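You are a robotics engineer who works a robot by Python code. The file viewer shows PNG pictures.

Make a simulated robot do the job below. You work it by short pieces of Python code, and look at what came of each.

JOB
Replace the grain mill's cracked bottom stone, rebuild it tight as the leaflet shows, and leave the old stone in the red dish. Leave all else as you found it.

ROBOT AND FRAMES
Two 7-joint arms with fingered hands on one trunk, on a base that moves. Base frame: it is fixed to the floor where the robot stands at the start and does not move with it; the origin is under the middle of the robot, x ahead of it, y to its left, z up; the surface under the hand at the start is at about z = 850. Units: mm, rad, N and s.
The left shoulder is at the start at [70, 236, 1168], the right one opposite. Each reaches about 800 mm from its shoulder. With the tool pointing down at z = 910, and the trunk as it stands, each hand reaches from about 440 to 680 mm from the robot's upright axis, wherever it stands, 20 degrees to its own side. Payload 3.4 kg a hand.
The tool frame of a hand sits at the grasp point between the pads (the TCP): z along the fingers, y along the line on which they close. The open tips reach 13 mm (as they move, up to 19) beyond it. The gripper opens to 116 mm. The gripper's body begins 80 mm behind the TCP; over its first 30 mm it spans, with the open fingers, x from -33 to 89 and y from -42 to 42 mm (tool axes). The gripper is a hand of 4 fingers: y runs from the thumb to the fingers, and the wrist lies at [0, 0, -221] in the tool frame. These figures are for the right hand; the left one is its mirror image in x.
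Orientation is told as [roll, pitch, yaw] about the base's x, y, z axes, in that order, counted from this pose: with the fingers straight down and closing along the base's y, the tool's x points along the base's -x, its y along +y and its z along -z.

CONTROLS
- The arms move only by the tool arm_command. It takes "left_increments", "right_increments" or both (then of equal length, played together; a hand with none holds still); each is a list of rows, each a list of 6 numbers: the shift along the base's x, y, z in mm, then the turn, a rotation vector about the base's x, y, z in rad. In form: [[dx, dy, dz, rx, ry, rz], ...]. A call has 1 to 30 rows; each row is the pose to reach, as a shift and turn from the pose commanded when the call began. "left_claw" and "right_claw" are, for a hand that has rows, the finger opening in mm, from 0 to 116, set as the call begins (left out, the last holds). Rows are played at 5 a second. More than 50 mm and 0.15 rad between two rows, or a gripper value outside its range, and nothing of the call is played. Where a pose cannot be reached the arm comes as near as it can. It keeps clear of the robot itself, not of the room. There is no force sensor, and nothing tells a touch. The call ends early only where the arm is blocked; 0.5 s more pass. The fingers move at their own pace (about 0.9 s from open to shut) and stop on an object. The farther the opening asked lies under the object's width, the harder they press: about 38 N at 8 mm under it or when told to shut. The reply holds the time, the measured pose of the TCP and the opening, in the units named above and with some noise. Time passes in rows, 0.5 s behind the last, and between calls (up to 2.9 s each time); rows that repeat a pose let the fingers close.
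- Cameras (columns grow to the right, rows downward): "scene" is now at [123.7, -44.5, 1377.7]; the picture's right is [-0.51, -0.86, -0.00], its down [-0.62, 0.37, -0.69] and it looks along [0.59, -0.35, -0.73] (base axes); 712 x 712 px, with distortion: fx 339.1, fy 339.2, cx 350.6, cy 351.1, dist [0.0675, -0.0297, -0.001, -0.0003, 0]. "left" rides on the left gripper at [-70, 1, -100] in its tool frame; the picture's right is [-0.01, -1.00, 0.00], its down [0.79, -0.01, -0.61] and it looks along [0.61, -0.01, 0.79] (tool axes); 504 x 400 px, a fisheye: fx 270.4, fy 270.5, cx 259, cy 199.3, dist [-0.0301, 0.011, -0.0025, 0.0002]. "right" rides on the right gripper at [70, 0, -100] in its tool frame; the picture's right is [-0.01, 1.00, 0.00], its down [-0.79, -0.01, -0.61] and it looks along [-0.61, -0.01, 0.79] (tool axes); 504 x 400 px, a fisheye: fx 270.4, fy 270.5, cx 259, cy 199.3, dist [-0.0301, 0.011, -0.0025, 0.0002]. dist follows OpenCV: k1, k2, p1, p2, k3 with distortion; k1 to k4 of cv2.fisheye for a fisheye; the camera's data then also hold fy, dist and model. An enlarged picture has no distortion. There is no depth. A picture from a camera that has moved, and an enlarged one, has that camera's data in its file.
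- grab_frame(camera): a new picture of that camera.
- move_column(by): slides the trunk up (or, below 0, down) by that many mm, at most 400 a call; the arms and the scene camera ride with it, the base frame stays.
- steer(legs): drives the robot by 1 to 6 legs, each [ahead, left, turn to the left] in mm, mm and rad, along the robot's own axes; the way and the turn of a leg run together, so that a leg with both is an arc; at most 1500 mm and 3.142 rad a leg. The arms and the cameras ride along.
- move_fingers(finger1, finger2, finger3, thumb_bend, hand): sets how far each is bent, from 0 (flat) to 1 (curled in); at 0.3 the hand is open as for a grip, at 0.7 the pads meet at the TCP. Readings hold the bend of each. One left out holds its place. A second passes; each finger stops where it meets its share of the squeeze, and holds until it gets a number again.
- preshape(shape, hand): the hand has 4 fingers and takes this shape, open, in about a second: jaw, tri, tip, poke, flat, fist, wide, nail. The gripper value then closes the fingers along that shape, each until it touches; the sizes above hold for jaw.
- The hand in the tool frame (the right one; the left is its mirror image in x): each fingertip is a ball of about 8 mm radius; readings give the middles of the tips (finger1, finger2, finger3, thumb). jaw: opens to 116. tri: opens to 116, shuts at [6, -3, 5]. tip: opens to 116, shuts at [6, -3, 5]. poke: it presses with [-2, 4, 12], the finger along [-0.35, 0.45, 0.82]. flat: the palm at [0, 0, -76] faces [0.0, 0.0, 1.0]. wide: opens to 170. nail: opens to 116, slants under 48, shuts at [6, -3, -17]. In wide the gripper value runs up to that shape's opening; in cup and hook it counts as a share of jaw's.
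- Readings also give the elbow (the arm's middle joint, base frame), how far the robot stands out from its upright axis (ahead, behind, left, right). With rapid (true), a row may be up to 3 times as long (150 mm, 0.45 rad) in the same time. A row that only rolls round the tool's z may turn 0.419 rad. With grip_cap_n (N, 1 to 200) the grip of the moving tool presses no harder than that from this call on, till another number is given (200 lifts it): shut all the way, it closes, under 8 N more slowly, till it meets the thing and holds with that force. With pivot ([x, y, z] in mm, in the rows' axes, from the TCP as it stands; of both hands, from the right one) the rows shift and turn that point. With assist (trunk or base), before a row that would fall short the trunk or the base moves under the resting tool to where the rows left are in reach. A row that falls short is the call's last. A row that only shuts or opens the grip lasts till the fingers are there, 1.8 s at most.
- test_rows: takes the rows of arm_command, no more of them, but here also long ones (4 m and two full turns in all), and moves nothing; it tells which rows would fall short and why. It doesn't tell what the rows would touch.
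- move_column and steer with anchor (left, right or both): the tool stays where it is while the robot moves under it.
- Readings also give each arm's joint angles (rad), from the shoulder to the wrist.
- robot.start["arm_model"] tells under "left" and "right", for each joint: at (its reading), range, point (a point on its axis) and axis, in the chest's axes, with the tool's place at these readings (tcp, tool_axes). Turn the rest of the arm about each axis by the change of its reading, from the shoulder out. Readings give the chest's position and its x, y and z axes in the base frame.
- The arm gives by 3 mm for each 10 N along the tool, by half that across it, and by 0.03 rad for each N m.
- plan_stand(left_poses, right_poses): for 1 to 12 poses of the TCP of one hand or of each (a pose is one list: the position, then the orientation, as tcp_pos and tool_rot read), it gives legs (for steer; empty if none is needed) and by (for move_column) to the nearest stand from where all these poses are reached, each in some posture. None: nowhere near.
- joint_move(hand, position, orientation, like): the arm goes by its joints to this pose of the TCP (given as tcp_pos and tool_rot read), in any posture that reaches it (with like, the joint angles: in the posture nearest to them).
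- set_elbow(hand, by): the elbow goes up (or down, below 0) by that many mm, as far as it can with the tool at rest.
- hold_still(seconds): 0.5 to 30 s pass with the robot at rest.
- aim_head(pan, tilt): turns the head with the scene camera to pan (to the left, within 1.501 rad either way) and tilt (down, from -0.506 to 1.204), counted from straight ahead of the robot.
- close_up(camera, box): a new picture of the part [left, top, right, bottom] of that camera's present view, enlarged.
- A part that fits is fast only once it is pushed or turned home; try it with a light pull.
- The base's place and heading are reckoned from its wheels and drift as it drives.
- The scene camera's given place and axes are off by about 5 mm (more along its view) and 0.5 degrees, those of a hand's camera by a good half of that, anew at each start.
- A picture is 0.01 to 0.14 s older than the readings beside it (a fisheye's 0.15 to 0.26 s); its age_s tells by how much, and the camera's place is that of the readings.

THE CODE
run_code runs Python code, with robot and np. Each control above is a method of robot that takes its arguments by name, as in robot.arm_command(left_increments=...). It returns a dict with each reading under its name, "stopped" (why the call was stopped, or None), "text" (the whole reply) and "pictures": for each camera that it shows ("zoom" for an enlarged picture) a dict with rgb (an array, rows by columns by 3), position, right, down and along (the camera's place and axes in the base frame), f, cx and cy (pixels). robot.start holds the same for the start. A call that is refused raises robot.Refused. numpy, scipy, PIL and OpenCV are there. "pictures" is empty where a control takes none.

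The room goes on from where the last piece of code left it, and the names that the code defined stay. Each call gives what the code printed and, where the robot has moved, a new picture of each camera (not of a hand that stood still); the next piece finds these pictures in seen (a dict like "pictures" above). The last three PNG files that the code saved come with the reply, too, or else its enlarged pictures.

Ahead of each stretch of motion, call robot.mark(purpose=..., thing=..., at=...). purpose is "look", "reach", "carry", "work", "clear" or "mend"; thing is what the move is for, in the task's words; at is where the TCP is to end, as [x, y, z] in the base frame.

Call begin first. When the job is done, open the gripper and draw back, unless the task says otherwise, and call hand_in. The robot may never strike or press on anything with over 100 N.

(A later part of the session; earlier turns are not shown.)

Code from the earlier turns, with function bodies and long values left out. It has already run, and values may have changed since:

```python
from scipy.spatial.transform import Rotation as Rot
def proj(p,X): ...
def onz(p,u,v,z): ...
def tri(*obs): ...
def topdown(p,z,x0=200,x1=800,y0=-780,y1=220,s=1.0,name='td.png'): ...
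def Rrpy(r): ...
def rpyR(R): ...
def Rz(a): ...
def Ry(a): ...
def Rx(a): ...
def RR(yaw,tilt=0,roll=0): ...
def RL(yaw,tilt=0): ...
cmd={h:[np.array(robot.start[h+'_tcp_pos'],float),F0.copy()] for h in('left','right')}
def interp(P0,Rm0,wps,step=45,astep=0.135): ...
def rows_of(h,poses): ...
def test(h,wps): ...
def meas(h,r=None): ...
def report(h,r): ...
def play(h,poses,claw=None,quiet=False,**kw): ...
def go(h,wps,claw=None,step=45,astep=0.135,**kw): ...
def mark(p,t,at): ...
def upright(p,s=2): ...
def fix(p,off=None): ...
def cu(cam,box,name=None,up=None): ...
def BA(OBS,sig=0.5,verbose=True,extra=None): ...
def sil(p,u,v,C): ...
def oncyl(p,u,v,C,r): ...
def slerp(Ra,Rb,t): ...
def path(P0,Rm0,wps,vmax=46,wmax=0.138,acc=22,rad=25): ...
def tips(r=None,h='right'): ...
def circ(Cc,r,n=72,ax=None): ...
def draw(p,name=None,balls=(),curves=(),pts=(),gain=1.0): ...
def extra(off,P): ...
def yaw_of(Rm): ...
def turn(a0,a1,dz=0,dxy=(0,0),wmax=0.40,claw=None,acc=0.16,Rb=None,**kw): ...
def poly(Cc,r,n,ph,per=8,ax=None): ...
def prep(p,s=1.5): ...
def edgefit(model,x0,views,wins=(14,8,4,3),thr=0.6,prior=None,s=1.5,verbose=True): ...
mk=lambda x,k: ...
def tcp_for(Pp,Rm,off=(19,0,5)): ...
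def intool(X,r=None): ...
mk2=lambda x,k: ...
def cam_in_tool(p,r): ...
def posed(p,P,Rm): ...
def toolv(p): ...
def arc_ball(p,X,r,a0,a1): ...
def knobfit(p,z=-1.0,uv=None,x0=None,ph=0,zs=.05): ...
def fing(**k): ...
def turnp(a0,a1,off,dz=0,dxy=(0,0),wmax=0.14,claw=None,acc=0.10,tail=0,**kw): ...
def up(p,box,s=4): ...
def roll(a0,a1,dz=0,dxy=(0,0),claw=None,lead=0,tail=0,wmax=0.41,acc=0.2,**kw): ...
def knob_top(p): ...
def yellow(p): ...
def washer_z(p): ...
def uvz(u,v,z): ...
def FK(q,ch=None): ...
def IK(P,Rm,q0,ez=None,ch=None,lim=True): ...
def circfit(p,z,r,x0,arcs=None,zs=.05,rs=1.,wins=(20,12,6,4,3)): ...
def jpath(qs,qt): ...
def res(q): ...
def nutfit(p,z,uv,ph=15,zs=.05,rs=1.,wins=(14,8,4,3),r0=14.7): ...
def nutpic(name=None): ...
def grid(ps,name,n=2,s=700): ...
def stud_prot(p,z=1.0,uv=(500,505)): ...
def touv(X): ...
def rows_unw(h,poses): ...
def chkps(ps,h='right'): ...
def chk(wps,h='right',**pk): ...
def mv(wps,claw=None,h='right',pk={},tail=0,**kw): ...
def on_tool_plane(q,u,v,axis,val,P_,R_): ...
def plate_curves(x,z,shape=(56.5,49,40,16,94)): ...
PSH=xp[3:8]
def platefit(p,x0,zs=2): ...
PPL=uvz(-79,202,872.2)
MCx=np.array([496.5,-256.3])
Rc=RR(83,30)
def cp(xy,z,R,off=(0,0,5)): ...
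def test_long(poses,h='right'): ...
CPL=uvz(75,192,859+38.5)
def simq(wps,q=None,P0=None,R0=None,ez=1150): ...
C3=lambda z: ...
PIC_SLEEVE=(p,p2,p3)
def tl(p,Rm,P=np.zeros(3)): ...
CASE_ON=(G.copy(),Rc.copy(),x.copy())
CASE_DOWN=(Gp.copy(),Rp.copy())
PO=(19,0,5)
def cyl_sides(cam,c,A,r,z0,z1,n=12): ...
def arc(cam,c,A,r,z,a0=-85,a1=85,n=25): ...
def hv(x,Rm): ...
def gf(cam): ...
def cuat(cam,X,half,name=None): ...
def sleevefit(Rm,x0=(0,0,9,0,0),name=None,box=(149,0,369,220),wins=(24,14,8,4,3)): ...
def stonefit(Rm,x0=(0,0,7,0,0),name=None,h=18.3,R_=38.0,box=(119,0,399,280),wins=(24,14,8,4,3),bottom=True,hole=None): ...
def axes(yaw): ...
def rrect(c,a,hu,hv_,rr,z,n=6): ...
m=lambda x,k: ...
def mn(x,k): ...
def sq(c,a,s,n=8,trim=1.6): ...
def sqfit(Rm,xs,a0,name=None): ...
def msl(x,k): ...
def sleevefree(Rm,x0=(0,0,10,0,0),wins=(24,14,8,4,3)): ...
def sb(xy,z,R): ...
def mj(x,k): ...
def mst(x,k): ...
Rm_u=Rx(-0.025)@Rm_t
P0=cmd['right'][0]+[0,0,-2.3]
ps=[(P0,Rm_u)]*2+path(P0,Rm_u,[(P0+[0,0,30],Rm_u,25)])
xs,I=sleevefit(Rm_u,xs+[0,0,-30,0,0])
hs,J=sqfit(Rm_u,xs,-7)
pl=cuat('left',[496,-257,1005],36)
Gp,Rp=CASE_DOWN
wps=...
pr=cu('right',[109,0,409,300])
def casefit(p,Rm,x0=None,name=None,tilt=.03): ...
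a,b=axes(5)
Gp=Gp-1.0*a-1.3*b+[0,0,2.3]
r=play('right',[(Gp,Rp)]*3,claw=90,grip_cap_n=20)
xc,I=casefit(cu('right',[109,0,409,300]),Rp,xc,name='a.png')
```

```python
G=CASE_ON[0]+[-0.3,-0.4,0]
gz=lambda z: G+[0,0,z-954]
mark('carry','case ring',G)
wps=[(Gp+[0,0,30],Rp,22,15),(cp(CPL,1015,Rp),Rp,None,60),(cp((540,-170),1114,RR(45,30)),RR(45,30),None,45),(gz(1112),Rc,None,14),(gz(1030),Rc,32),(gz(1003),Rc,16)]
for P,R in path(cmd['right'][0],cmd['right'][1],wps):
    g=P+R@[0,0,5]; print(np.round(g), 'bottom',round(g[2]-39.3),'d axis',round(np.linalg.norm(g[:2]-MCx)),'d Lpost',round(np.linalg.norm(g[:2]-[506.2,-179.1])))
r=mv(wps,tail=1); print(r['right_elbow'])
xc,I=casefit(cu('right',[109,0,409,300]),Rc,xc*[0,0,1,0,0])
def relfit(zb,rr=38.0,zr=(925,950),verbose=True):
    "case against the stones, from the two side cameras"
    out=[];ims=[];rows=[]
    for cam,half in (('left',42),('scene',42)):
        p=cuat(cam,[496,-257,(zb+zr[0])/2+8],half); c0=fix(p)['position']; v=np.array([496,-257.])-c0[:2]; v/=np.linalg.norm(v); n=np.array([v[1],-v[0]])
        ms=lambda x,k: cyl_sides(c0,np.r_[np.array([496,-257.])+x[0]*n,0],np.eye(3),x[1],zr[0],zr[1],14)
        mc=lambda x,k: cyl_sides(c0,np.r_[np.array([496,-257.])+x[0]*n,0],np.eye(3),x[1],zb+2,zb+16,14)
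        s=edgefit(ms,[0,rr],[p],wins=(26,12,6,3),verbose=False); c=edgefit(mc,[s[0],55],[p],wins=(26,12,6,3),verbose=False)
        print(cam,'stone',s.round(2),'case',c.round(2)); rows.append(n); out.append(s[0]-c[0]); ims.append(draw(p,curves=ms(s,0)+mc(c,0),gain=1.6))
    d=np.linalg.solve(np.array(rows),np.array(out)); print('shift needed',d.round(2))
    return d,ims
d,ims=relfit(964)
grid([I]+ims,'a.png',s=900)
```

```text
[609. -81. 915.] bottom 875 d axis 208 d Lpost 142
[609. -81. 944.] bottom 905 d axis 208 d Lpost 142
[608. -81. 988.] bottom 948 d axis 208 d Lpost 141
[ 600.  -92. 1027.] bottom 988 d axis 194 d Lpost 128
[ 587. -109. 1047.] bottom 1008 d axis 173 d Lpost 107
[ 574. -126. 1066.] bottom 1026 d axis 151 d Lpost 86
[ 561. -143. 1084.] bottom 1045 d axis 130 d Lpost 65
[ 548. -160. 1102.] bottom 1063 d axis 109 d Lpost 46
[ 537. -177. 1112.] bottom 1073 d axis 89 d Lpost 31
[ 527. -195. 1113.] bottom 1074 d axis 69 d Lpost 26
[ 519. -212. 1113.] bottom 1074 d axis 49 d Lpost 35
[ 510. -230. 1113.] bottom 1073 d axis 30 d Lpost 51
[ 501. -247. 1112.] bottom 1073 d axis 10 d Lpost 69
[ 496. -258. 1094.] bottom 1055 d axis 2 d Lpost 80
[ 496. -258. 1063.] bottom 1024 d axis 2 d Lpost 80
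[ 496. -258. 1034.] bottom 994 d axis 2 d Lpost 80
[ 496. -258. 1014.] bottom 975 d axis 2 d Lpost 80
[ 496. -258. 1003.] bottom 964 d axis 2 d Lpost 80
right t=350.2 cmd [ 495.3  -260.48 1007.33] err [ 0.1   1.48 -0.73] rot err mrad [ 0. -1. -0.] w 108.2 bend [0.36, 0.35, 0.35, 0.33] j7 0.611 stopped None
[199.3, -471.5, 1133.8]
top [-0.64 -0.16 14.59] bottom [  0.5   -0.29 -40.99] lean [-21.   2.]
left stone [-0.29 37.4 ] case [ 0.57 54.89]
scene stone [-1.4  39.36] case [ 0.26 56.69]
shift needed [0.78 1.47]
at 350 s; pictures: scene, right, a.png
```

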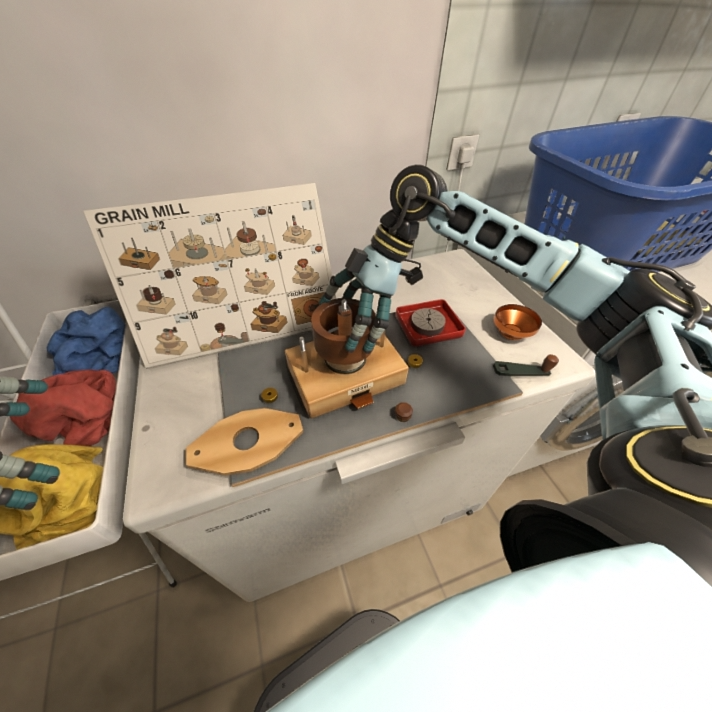

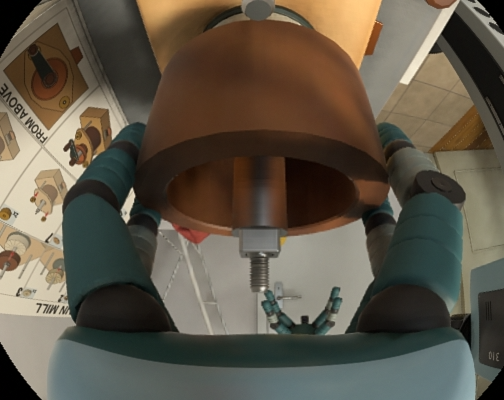

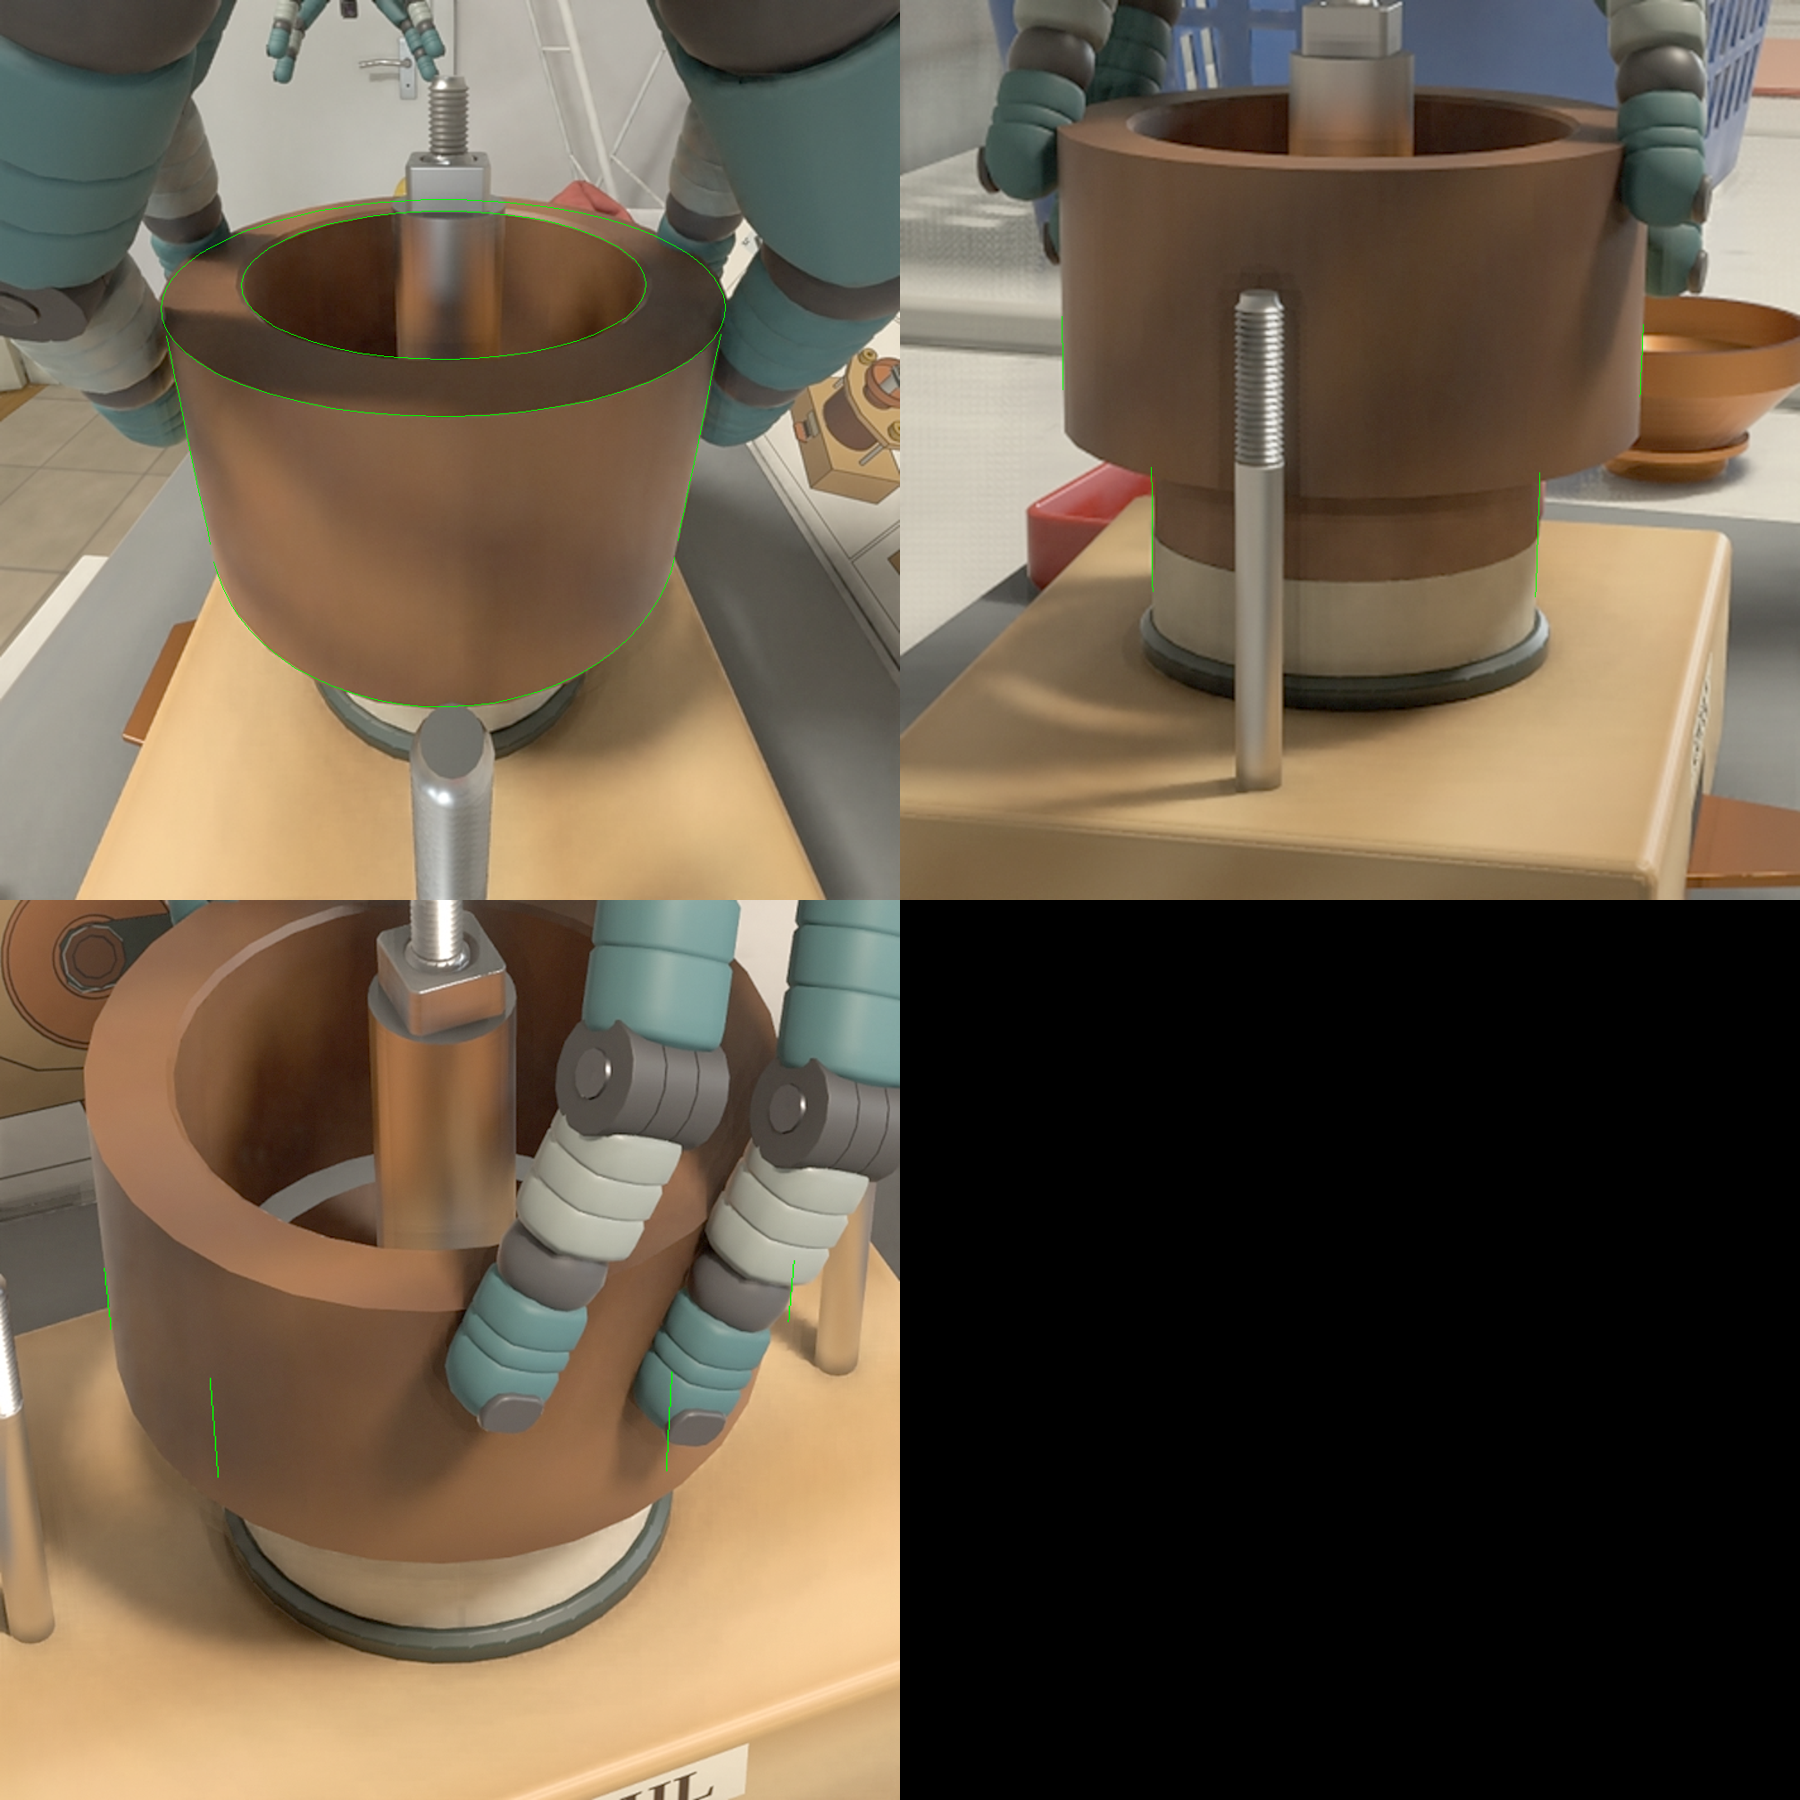

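```python
p=cuat('scene',[496,-257,965],48); c0=fix(p)['position']; A0=np.eye(3)
v=np.array([496,-257.])-c0[:2]; v/=np.linalg.norm(v); n=np.array([v[1],-v[0]])
mseat=lambda x,k:[arc(c0,np.r_[x[:2],916.5],A0,x[2],0,-80,80,41),arc(c0,np.r_[x[:2],921.5],A0,37.6,0,-60,60,31)]
s=edgefit(mseat,[496,-257,40.2],[p],wins=(20,12,6,3),prior=[5,5,1])
def mcase(x,k):
    A=Rot.from_rotvec([x[3],x[4],0]).as_matrix(); c=np.array(x[:3])
    return [arc(c0,c,A,54.9,0,-85,55,51),arc(c0,c,A,54.9,55.8,-175,-5,51),arc(c0,c,A,41.6,55.8,-175,-5,41)]+[cyl_sides(c0,c,A,54.9,2,54,12)[0]]
c=edgefit(mcase,[496,-257,961.5,-0.02,0],[p],wins=(20,12,6,3),prior=[5,5,1.5,.02,.02]); print(c[3:]*1000)
print('lateral shift needed',(s[:2]-c[:2])@n,'n',n)
draw(p,'a.png',curves=mseat(s,0)+mcase(c,0),gain=1.4)
```

```text
fit [ 498.1  -257.13   41.09] n [70] inl 0.85
fit [ 495.76 -255.2   962.09   -0.      0.  ] n [145] inl 0.84
[-2.69  3.64]
lateral shift needed 0.4976444134153675 n [-0.5  -0.87]
at 350 s; pictures: a.png
```

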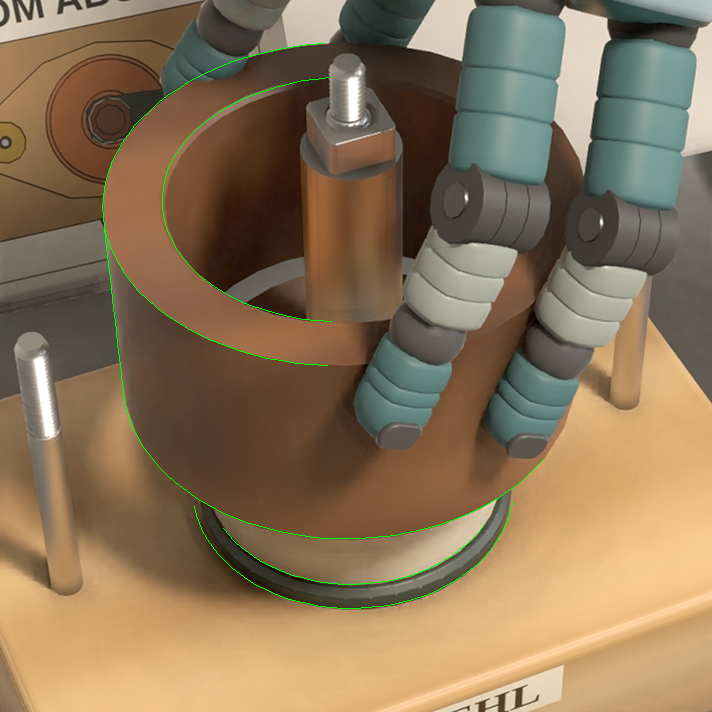

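```python
G2=cmd['right'][0]+[0.9,-0.9,0]
r=mv([(G2+[0,0,-2],Rc,3,1),(G2+[0,0,-37],Rc,9)],tail=1)
xc,I=casefit(cu('right',[109,0,409,300]),Rc,xc)
pl=cuat('left',[496,-257,930],36); p=cuat('scene',[496,-257,940],48)
grid([I,draw(pl,gain=1.6),draw(p,gain=1.6),draw(cu('right',[189,0,329,140]),gain=1.6)],'a.png',s=900)
```

```text
right t=352.0 cmd [ 496.2  -261.38  970.33] err [-0.6   1.38  0.07] rot err mrad [ 0. -1. -0.] w 107.6 bend [0.36, 0.35, 0.35, 0.34] j7 0.562 stopped None
top [-0.72  0.03 14.55] bottom [  0.34  -0.19 -41.04] lean [-19.   4.]
at 352 s; pictures: scene, right, a.png
```

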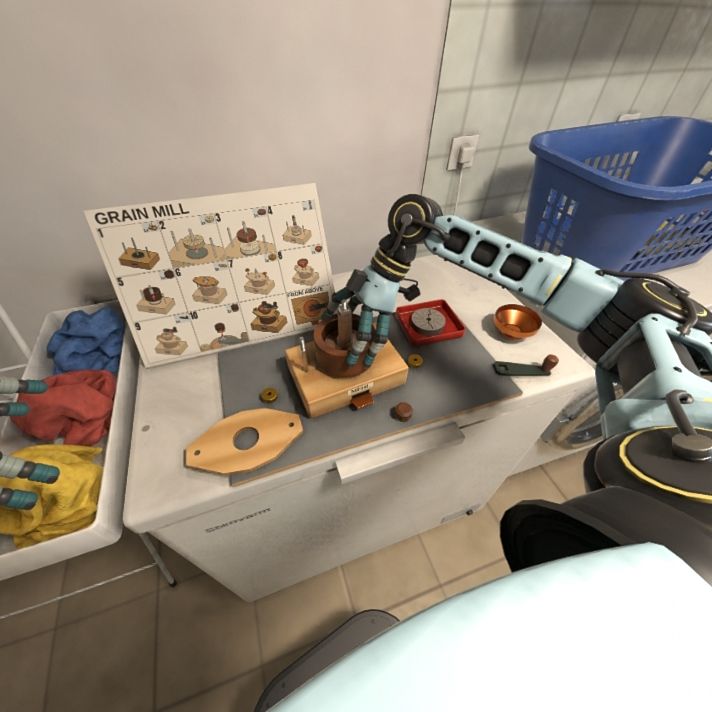

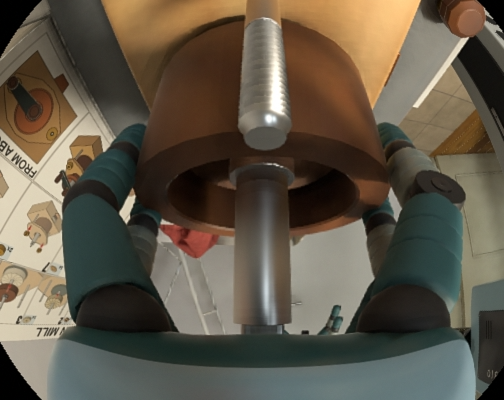

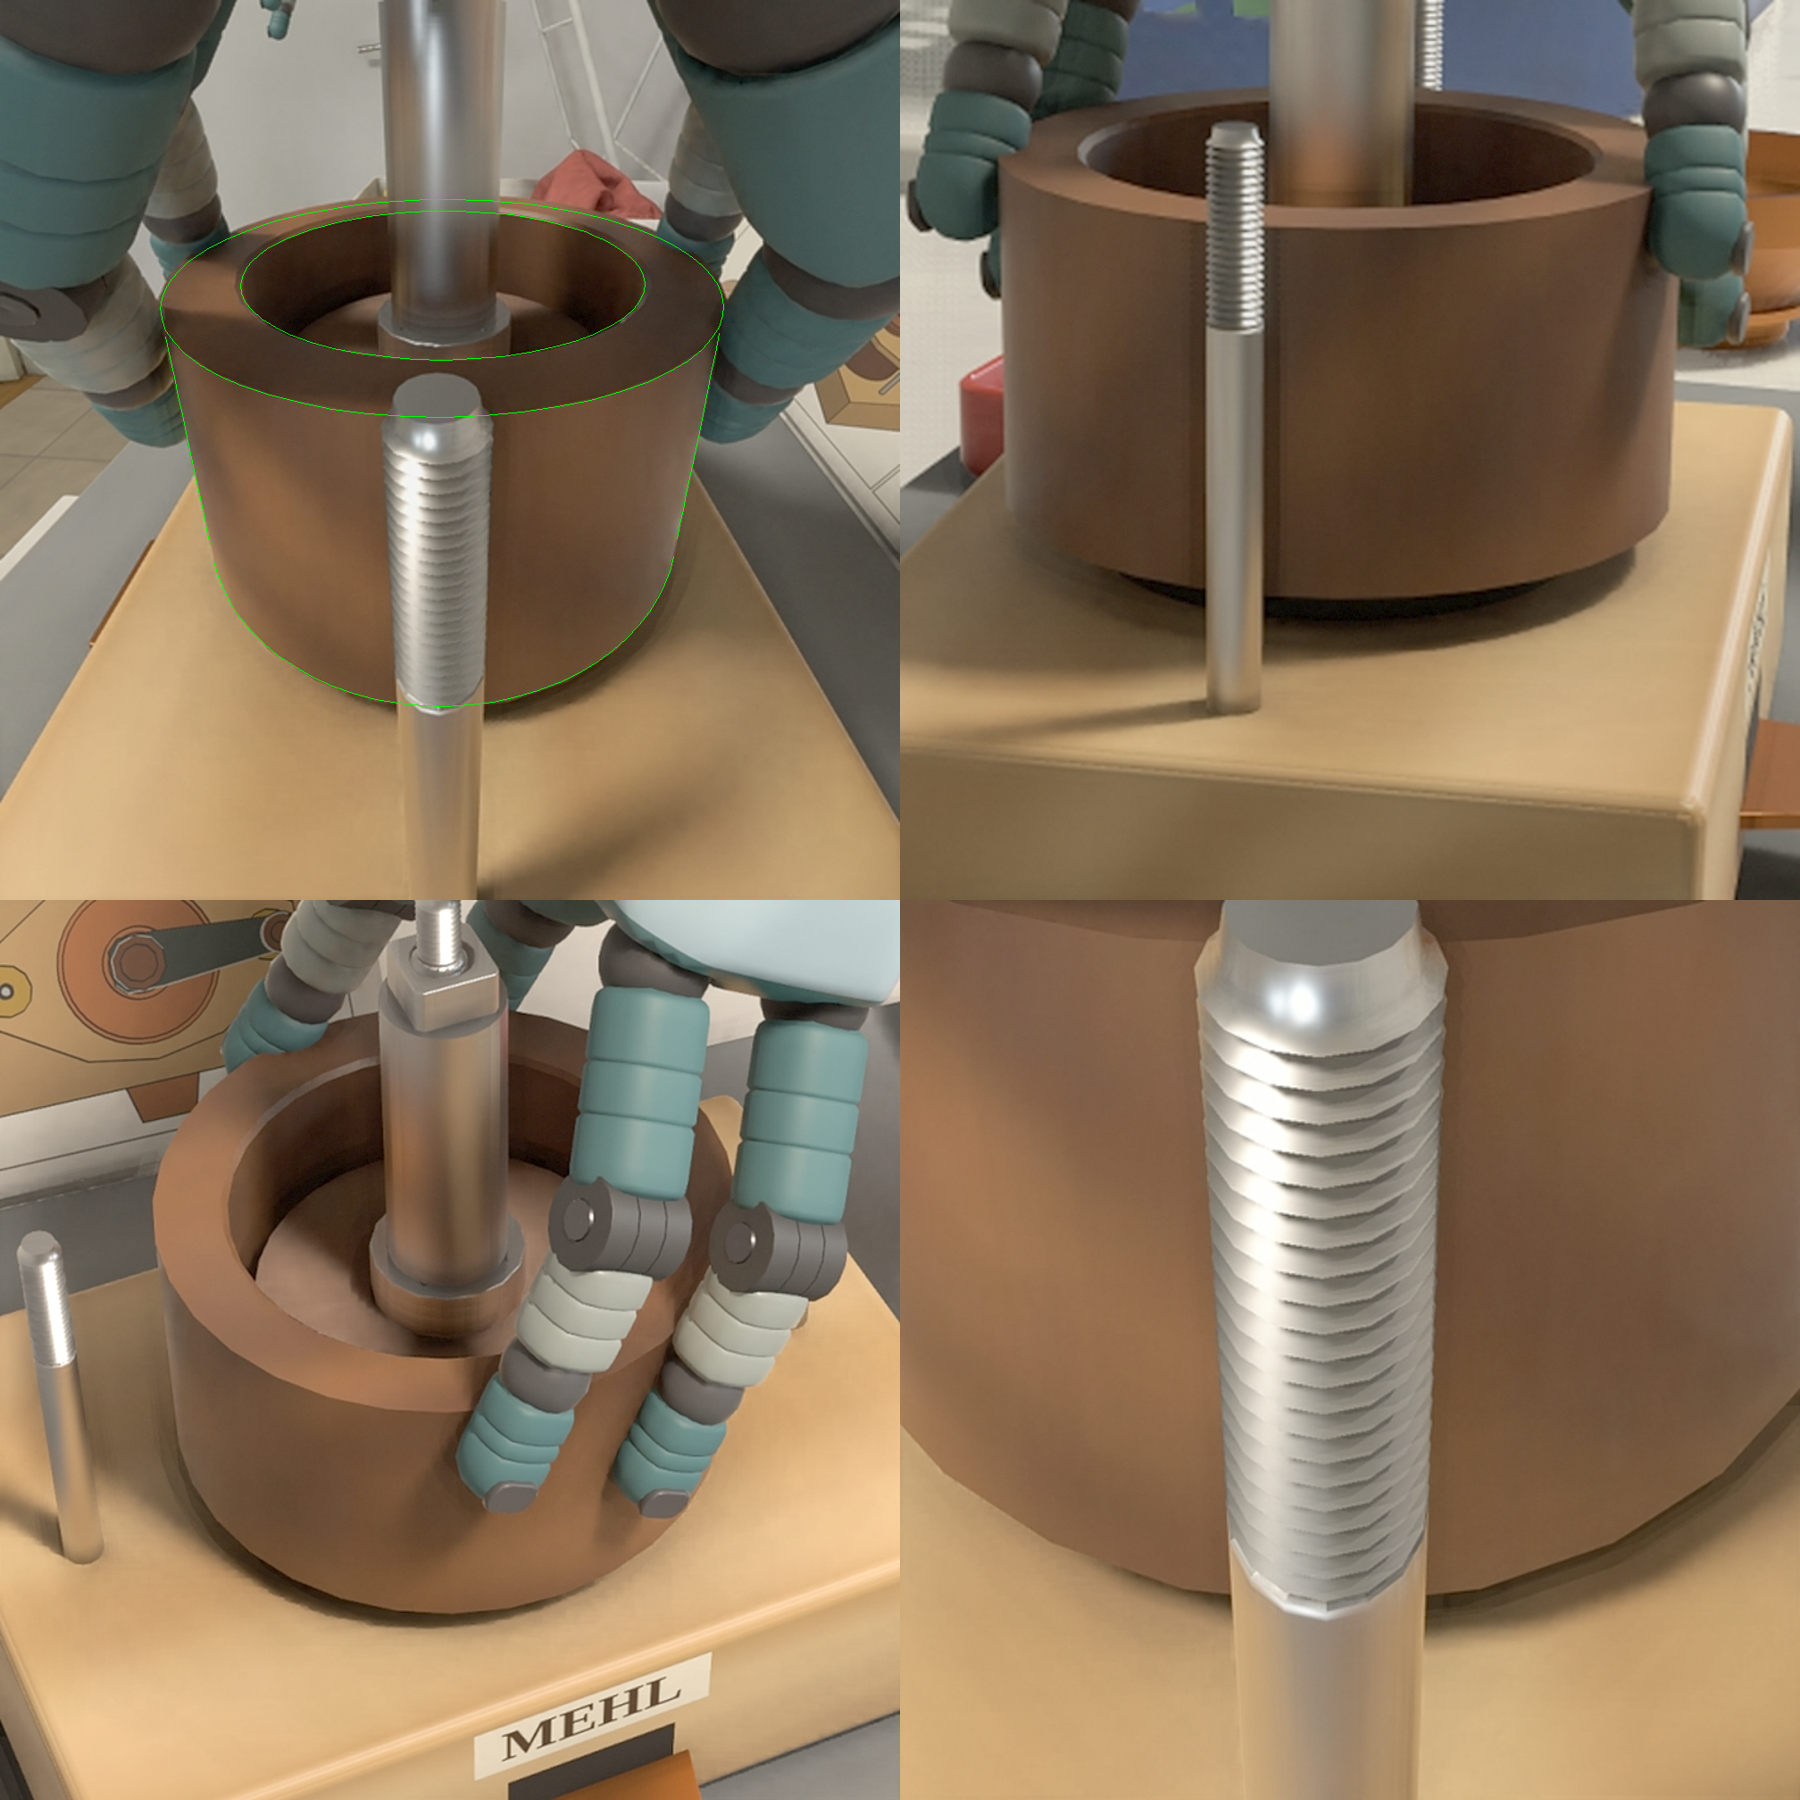

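```python
G3=cmd['right'][0]+[0.3,0,-8.8]
r=mv([(G3,Rc,3)],tail=1)
xc,I=casefit(cu('right',[109,0,409,300]),Rc,xc)
pl=cuat('left',[496,-257,930],36); p=cuat('scene',[496,-257,940],48)
grid([I,draw(pl,gain=1.6),draw(p,gain=1.6)],'a.png',s=900)
```

```text
right t=353.4 cmd [ 496.5  -261.38  961.53] err [0.4  1.38 0.27] rot err mrad [ 0. -1. -0.] w 107.6 bend [0.36, 0.35, 0.35, 0.34] j7 0.552 stopped None
top [-0.68  0.05 14.65] bottom [  0.45  -0.16 -40.94] lean [-20.   4.]
at 353 s; pictures: scene, right, a.png
```

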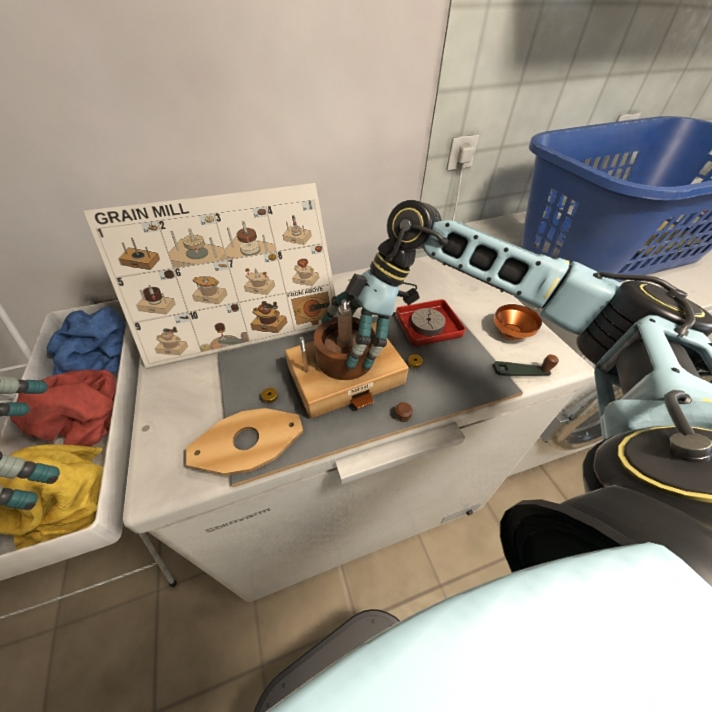

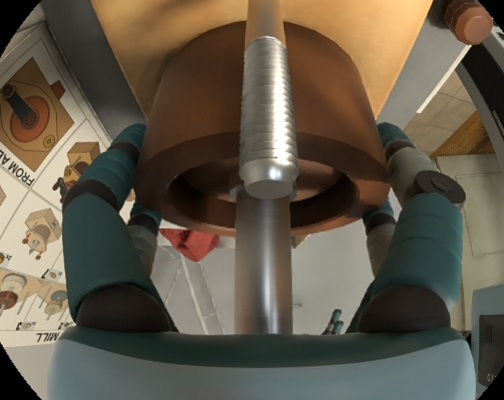

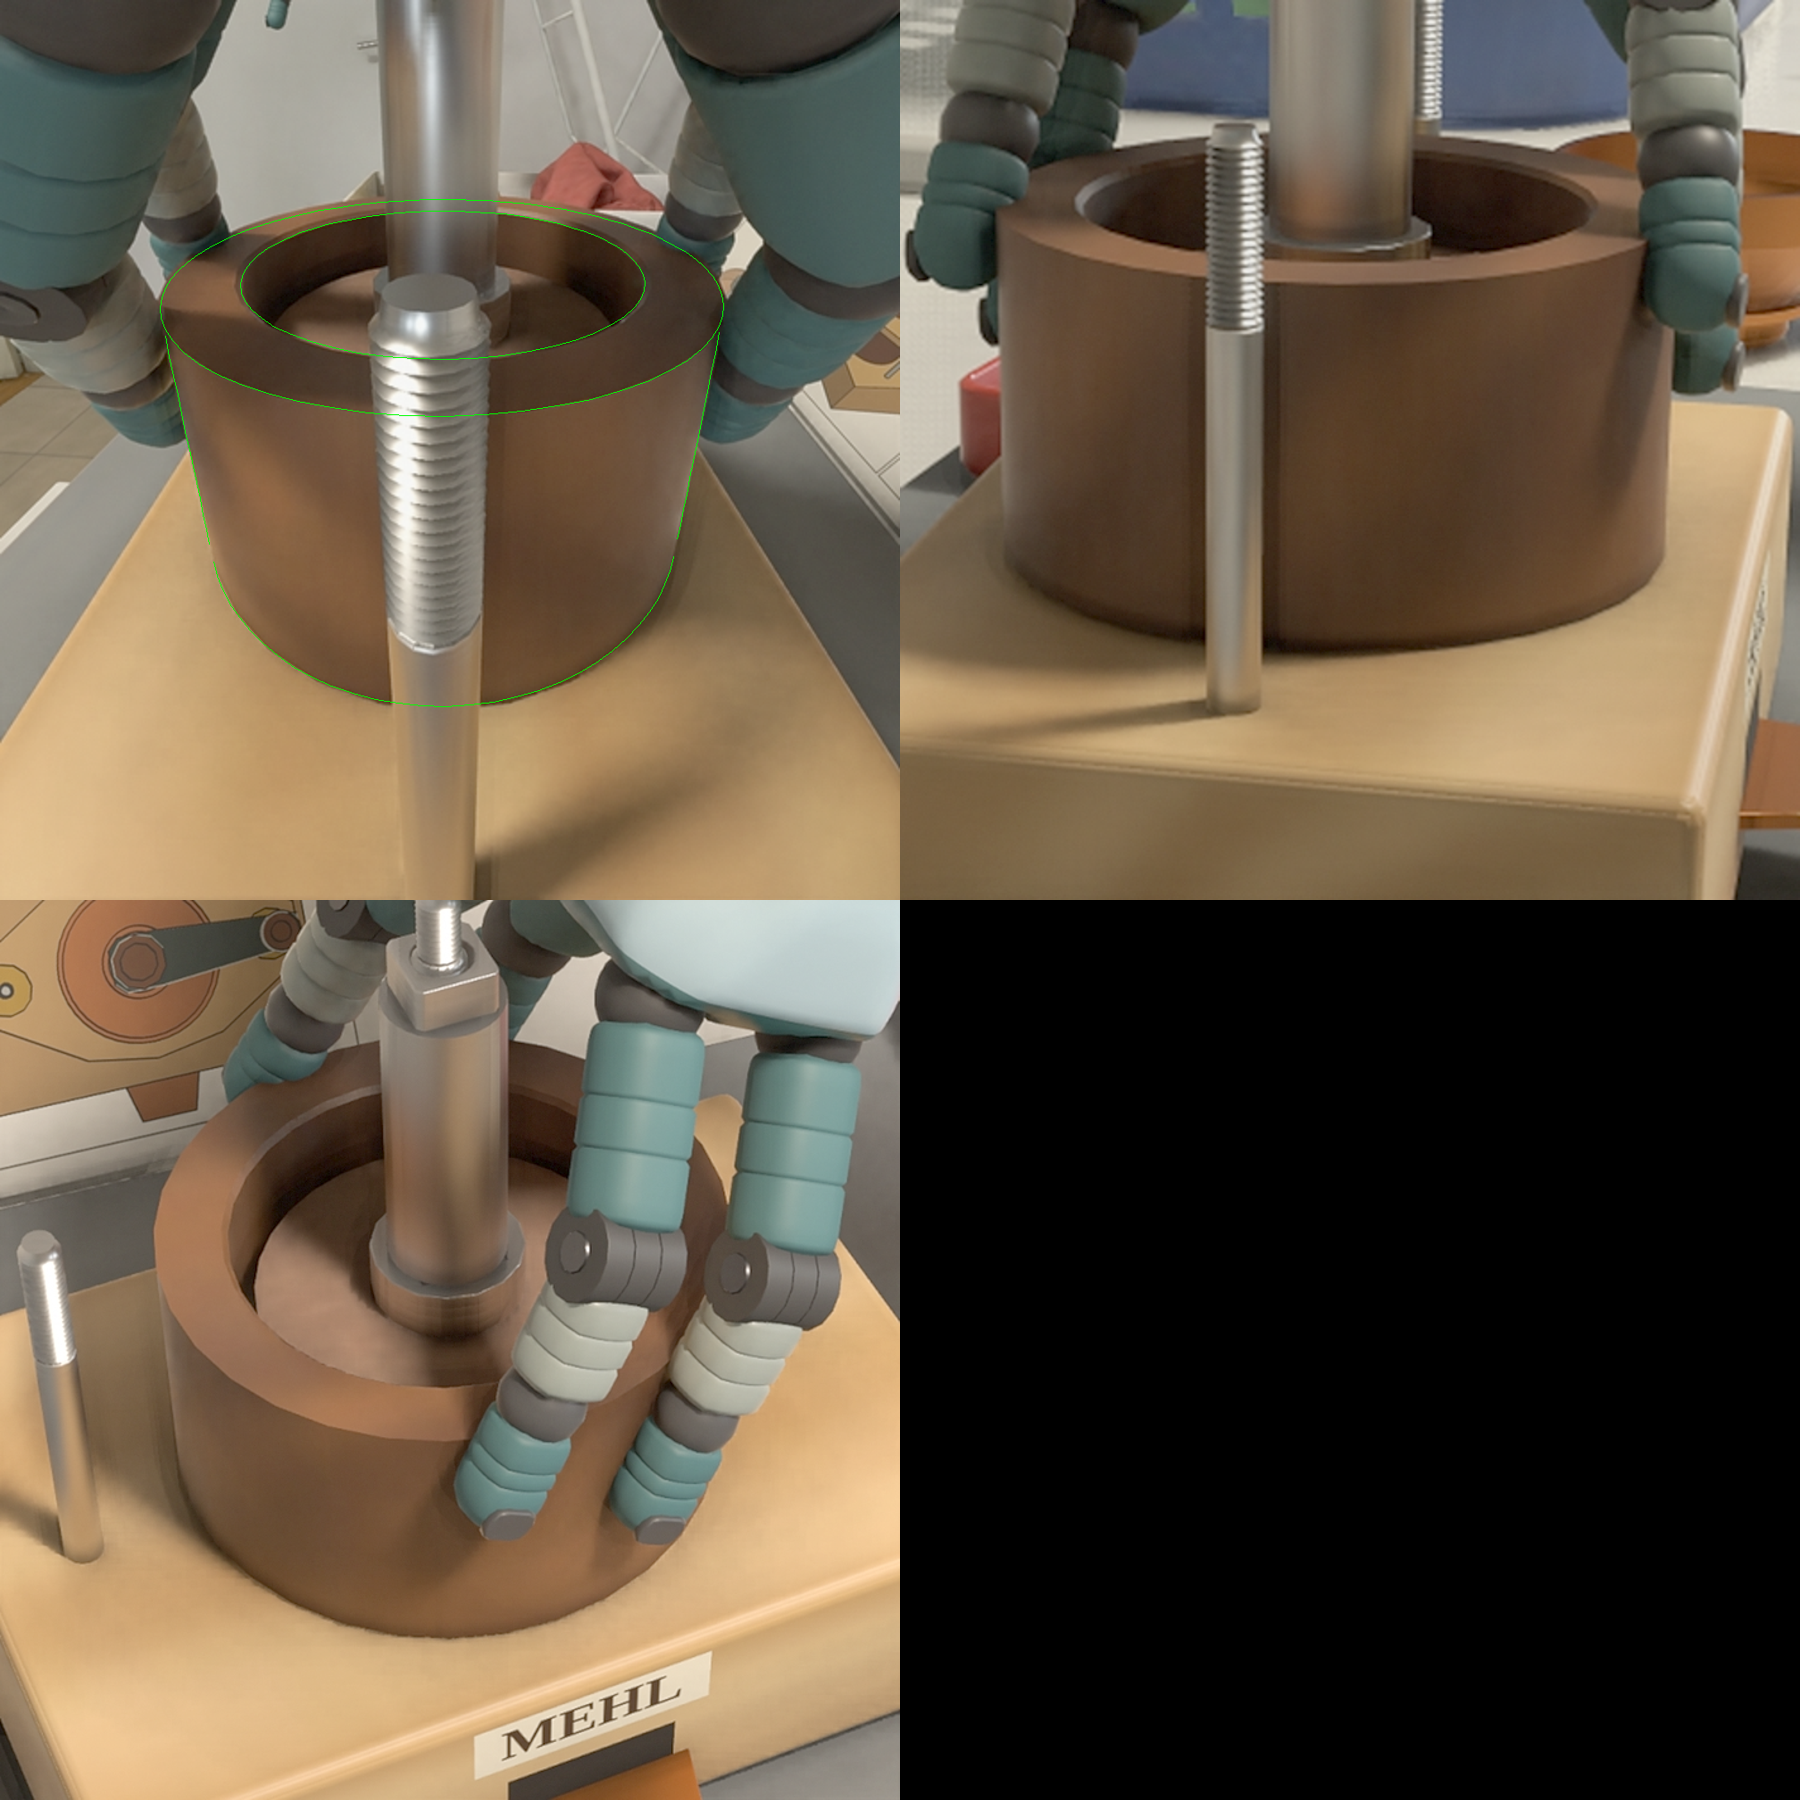

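```python
G3=G3+[0,0,-0.6]
mark('clear','case ring',G3+[0,0,40])
ps=[(G3,Rc)]*2+path(G3,Rc,[(G3+[0,0,40],Rc,25)])
r=play('right',ps+[ps[-1]],claw=116)
p=cu('right',[140,0,390,250]); tv=tl(p,Rc); g=Rc@np.array([0,0,5.])
m=lambda x,k:[arc(tv['position'],g+x[:3],Rot.from_rotvec([x[3],x[4],0]).as_matrix(),54.9,0,-180,180,73)]
xq=edgefit(m,[0,0,-25,0,0],[tv],prior=[5,5,4,.03,.03],wins=(24,14,8,4,3)); print(hv(xq,Rc),xq[3:]*1000)
p2=cu('right',[205,200,325,320])
grid([draw(tv,curves=m(xq,0),gain=1.5),draw(PIC_SLEEVE[0],gain=1.5),p2,PIC_SLEEVE[2]],'a.png',s=900)
```

```text
right t=355.8 cmd [ 496.5  -261.38 1000.93] err [-0.1  -0.72  0.97] rot err mrad [ 0. -1. -0.] w 115.7 bend [0.31, 0.31, 0.3, 0.28] j7 0.597 stopped None
fit [  0.14   1.65 -25.19  -0.    -0.  ] n [67] inl 0.96
[ -1.65   0.06 -25.19] [-3.35 -3.92]
at 356 s; pictures: scene, right, a.png
```

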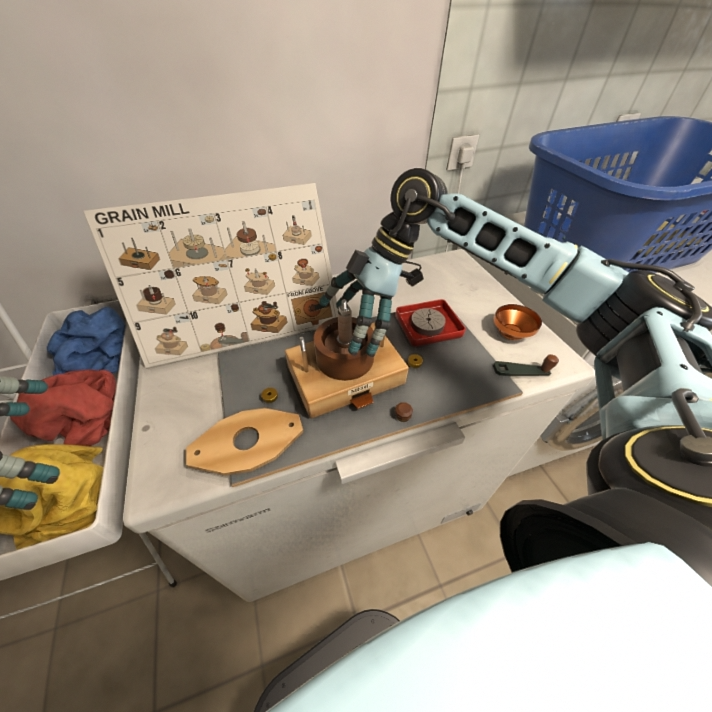

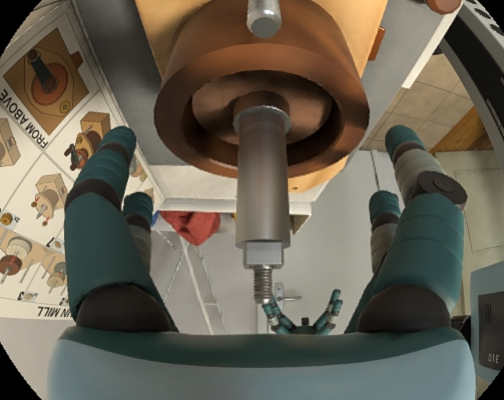

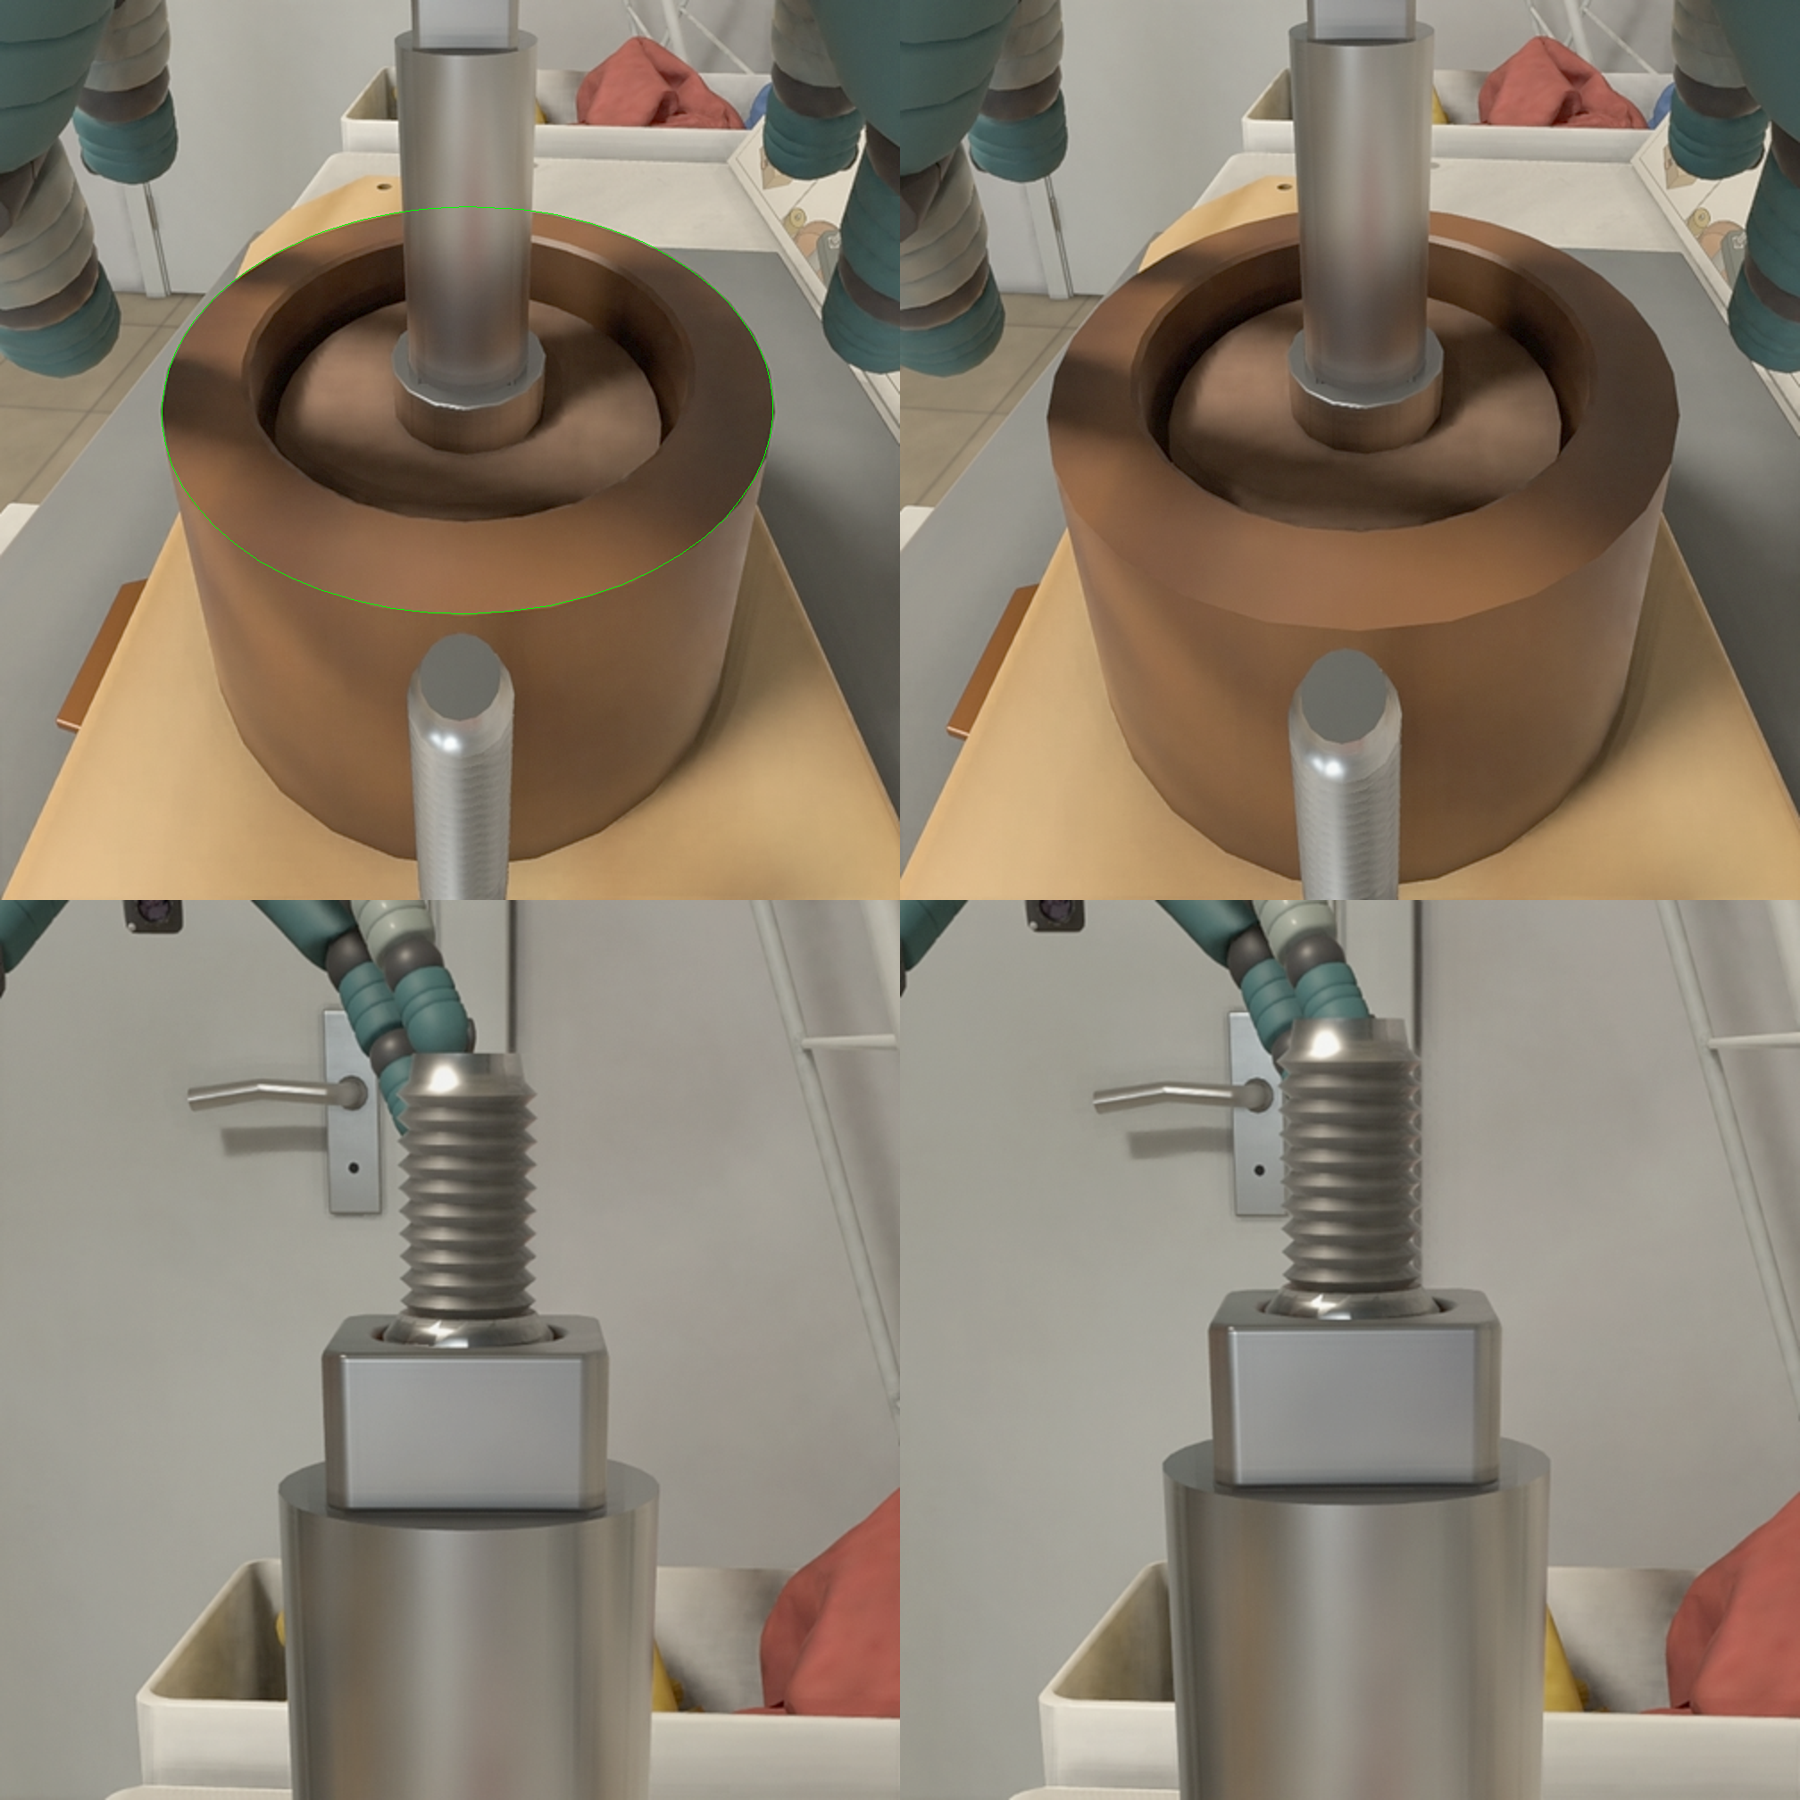

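```python
print(PSH)
ps=cuat('scene',PPL,60,'a.png')
```

```text
[57.04 49.97 39.91 15.92 95.05]
at 356 s; pictures: a.png
```

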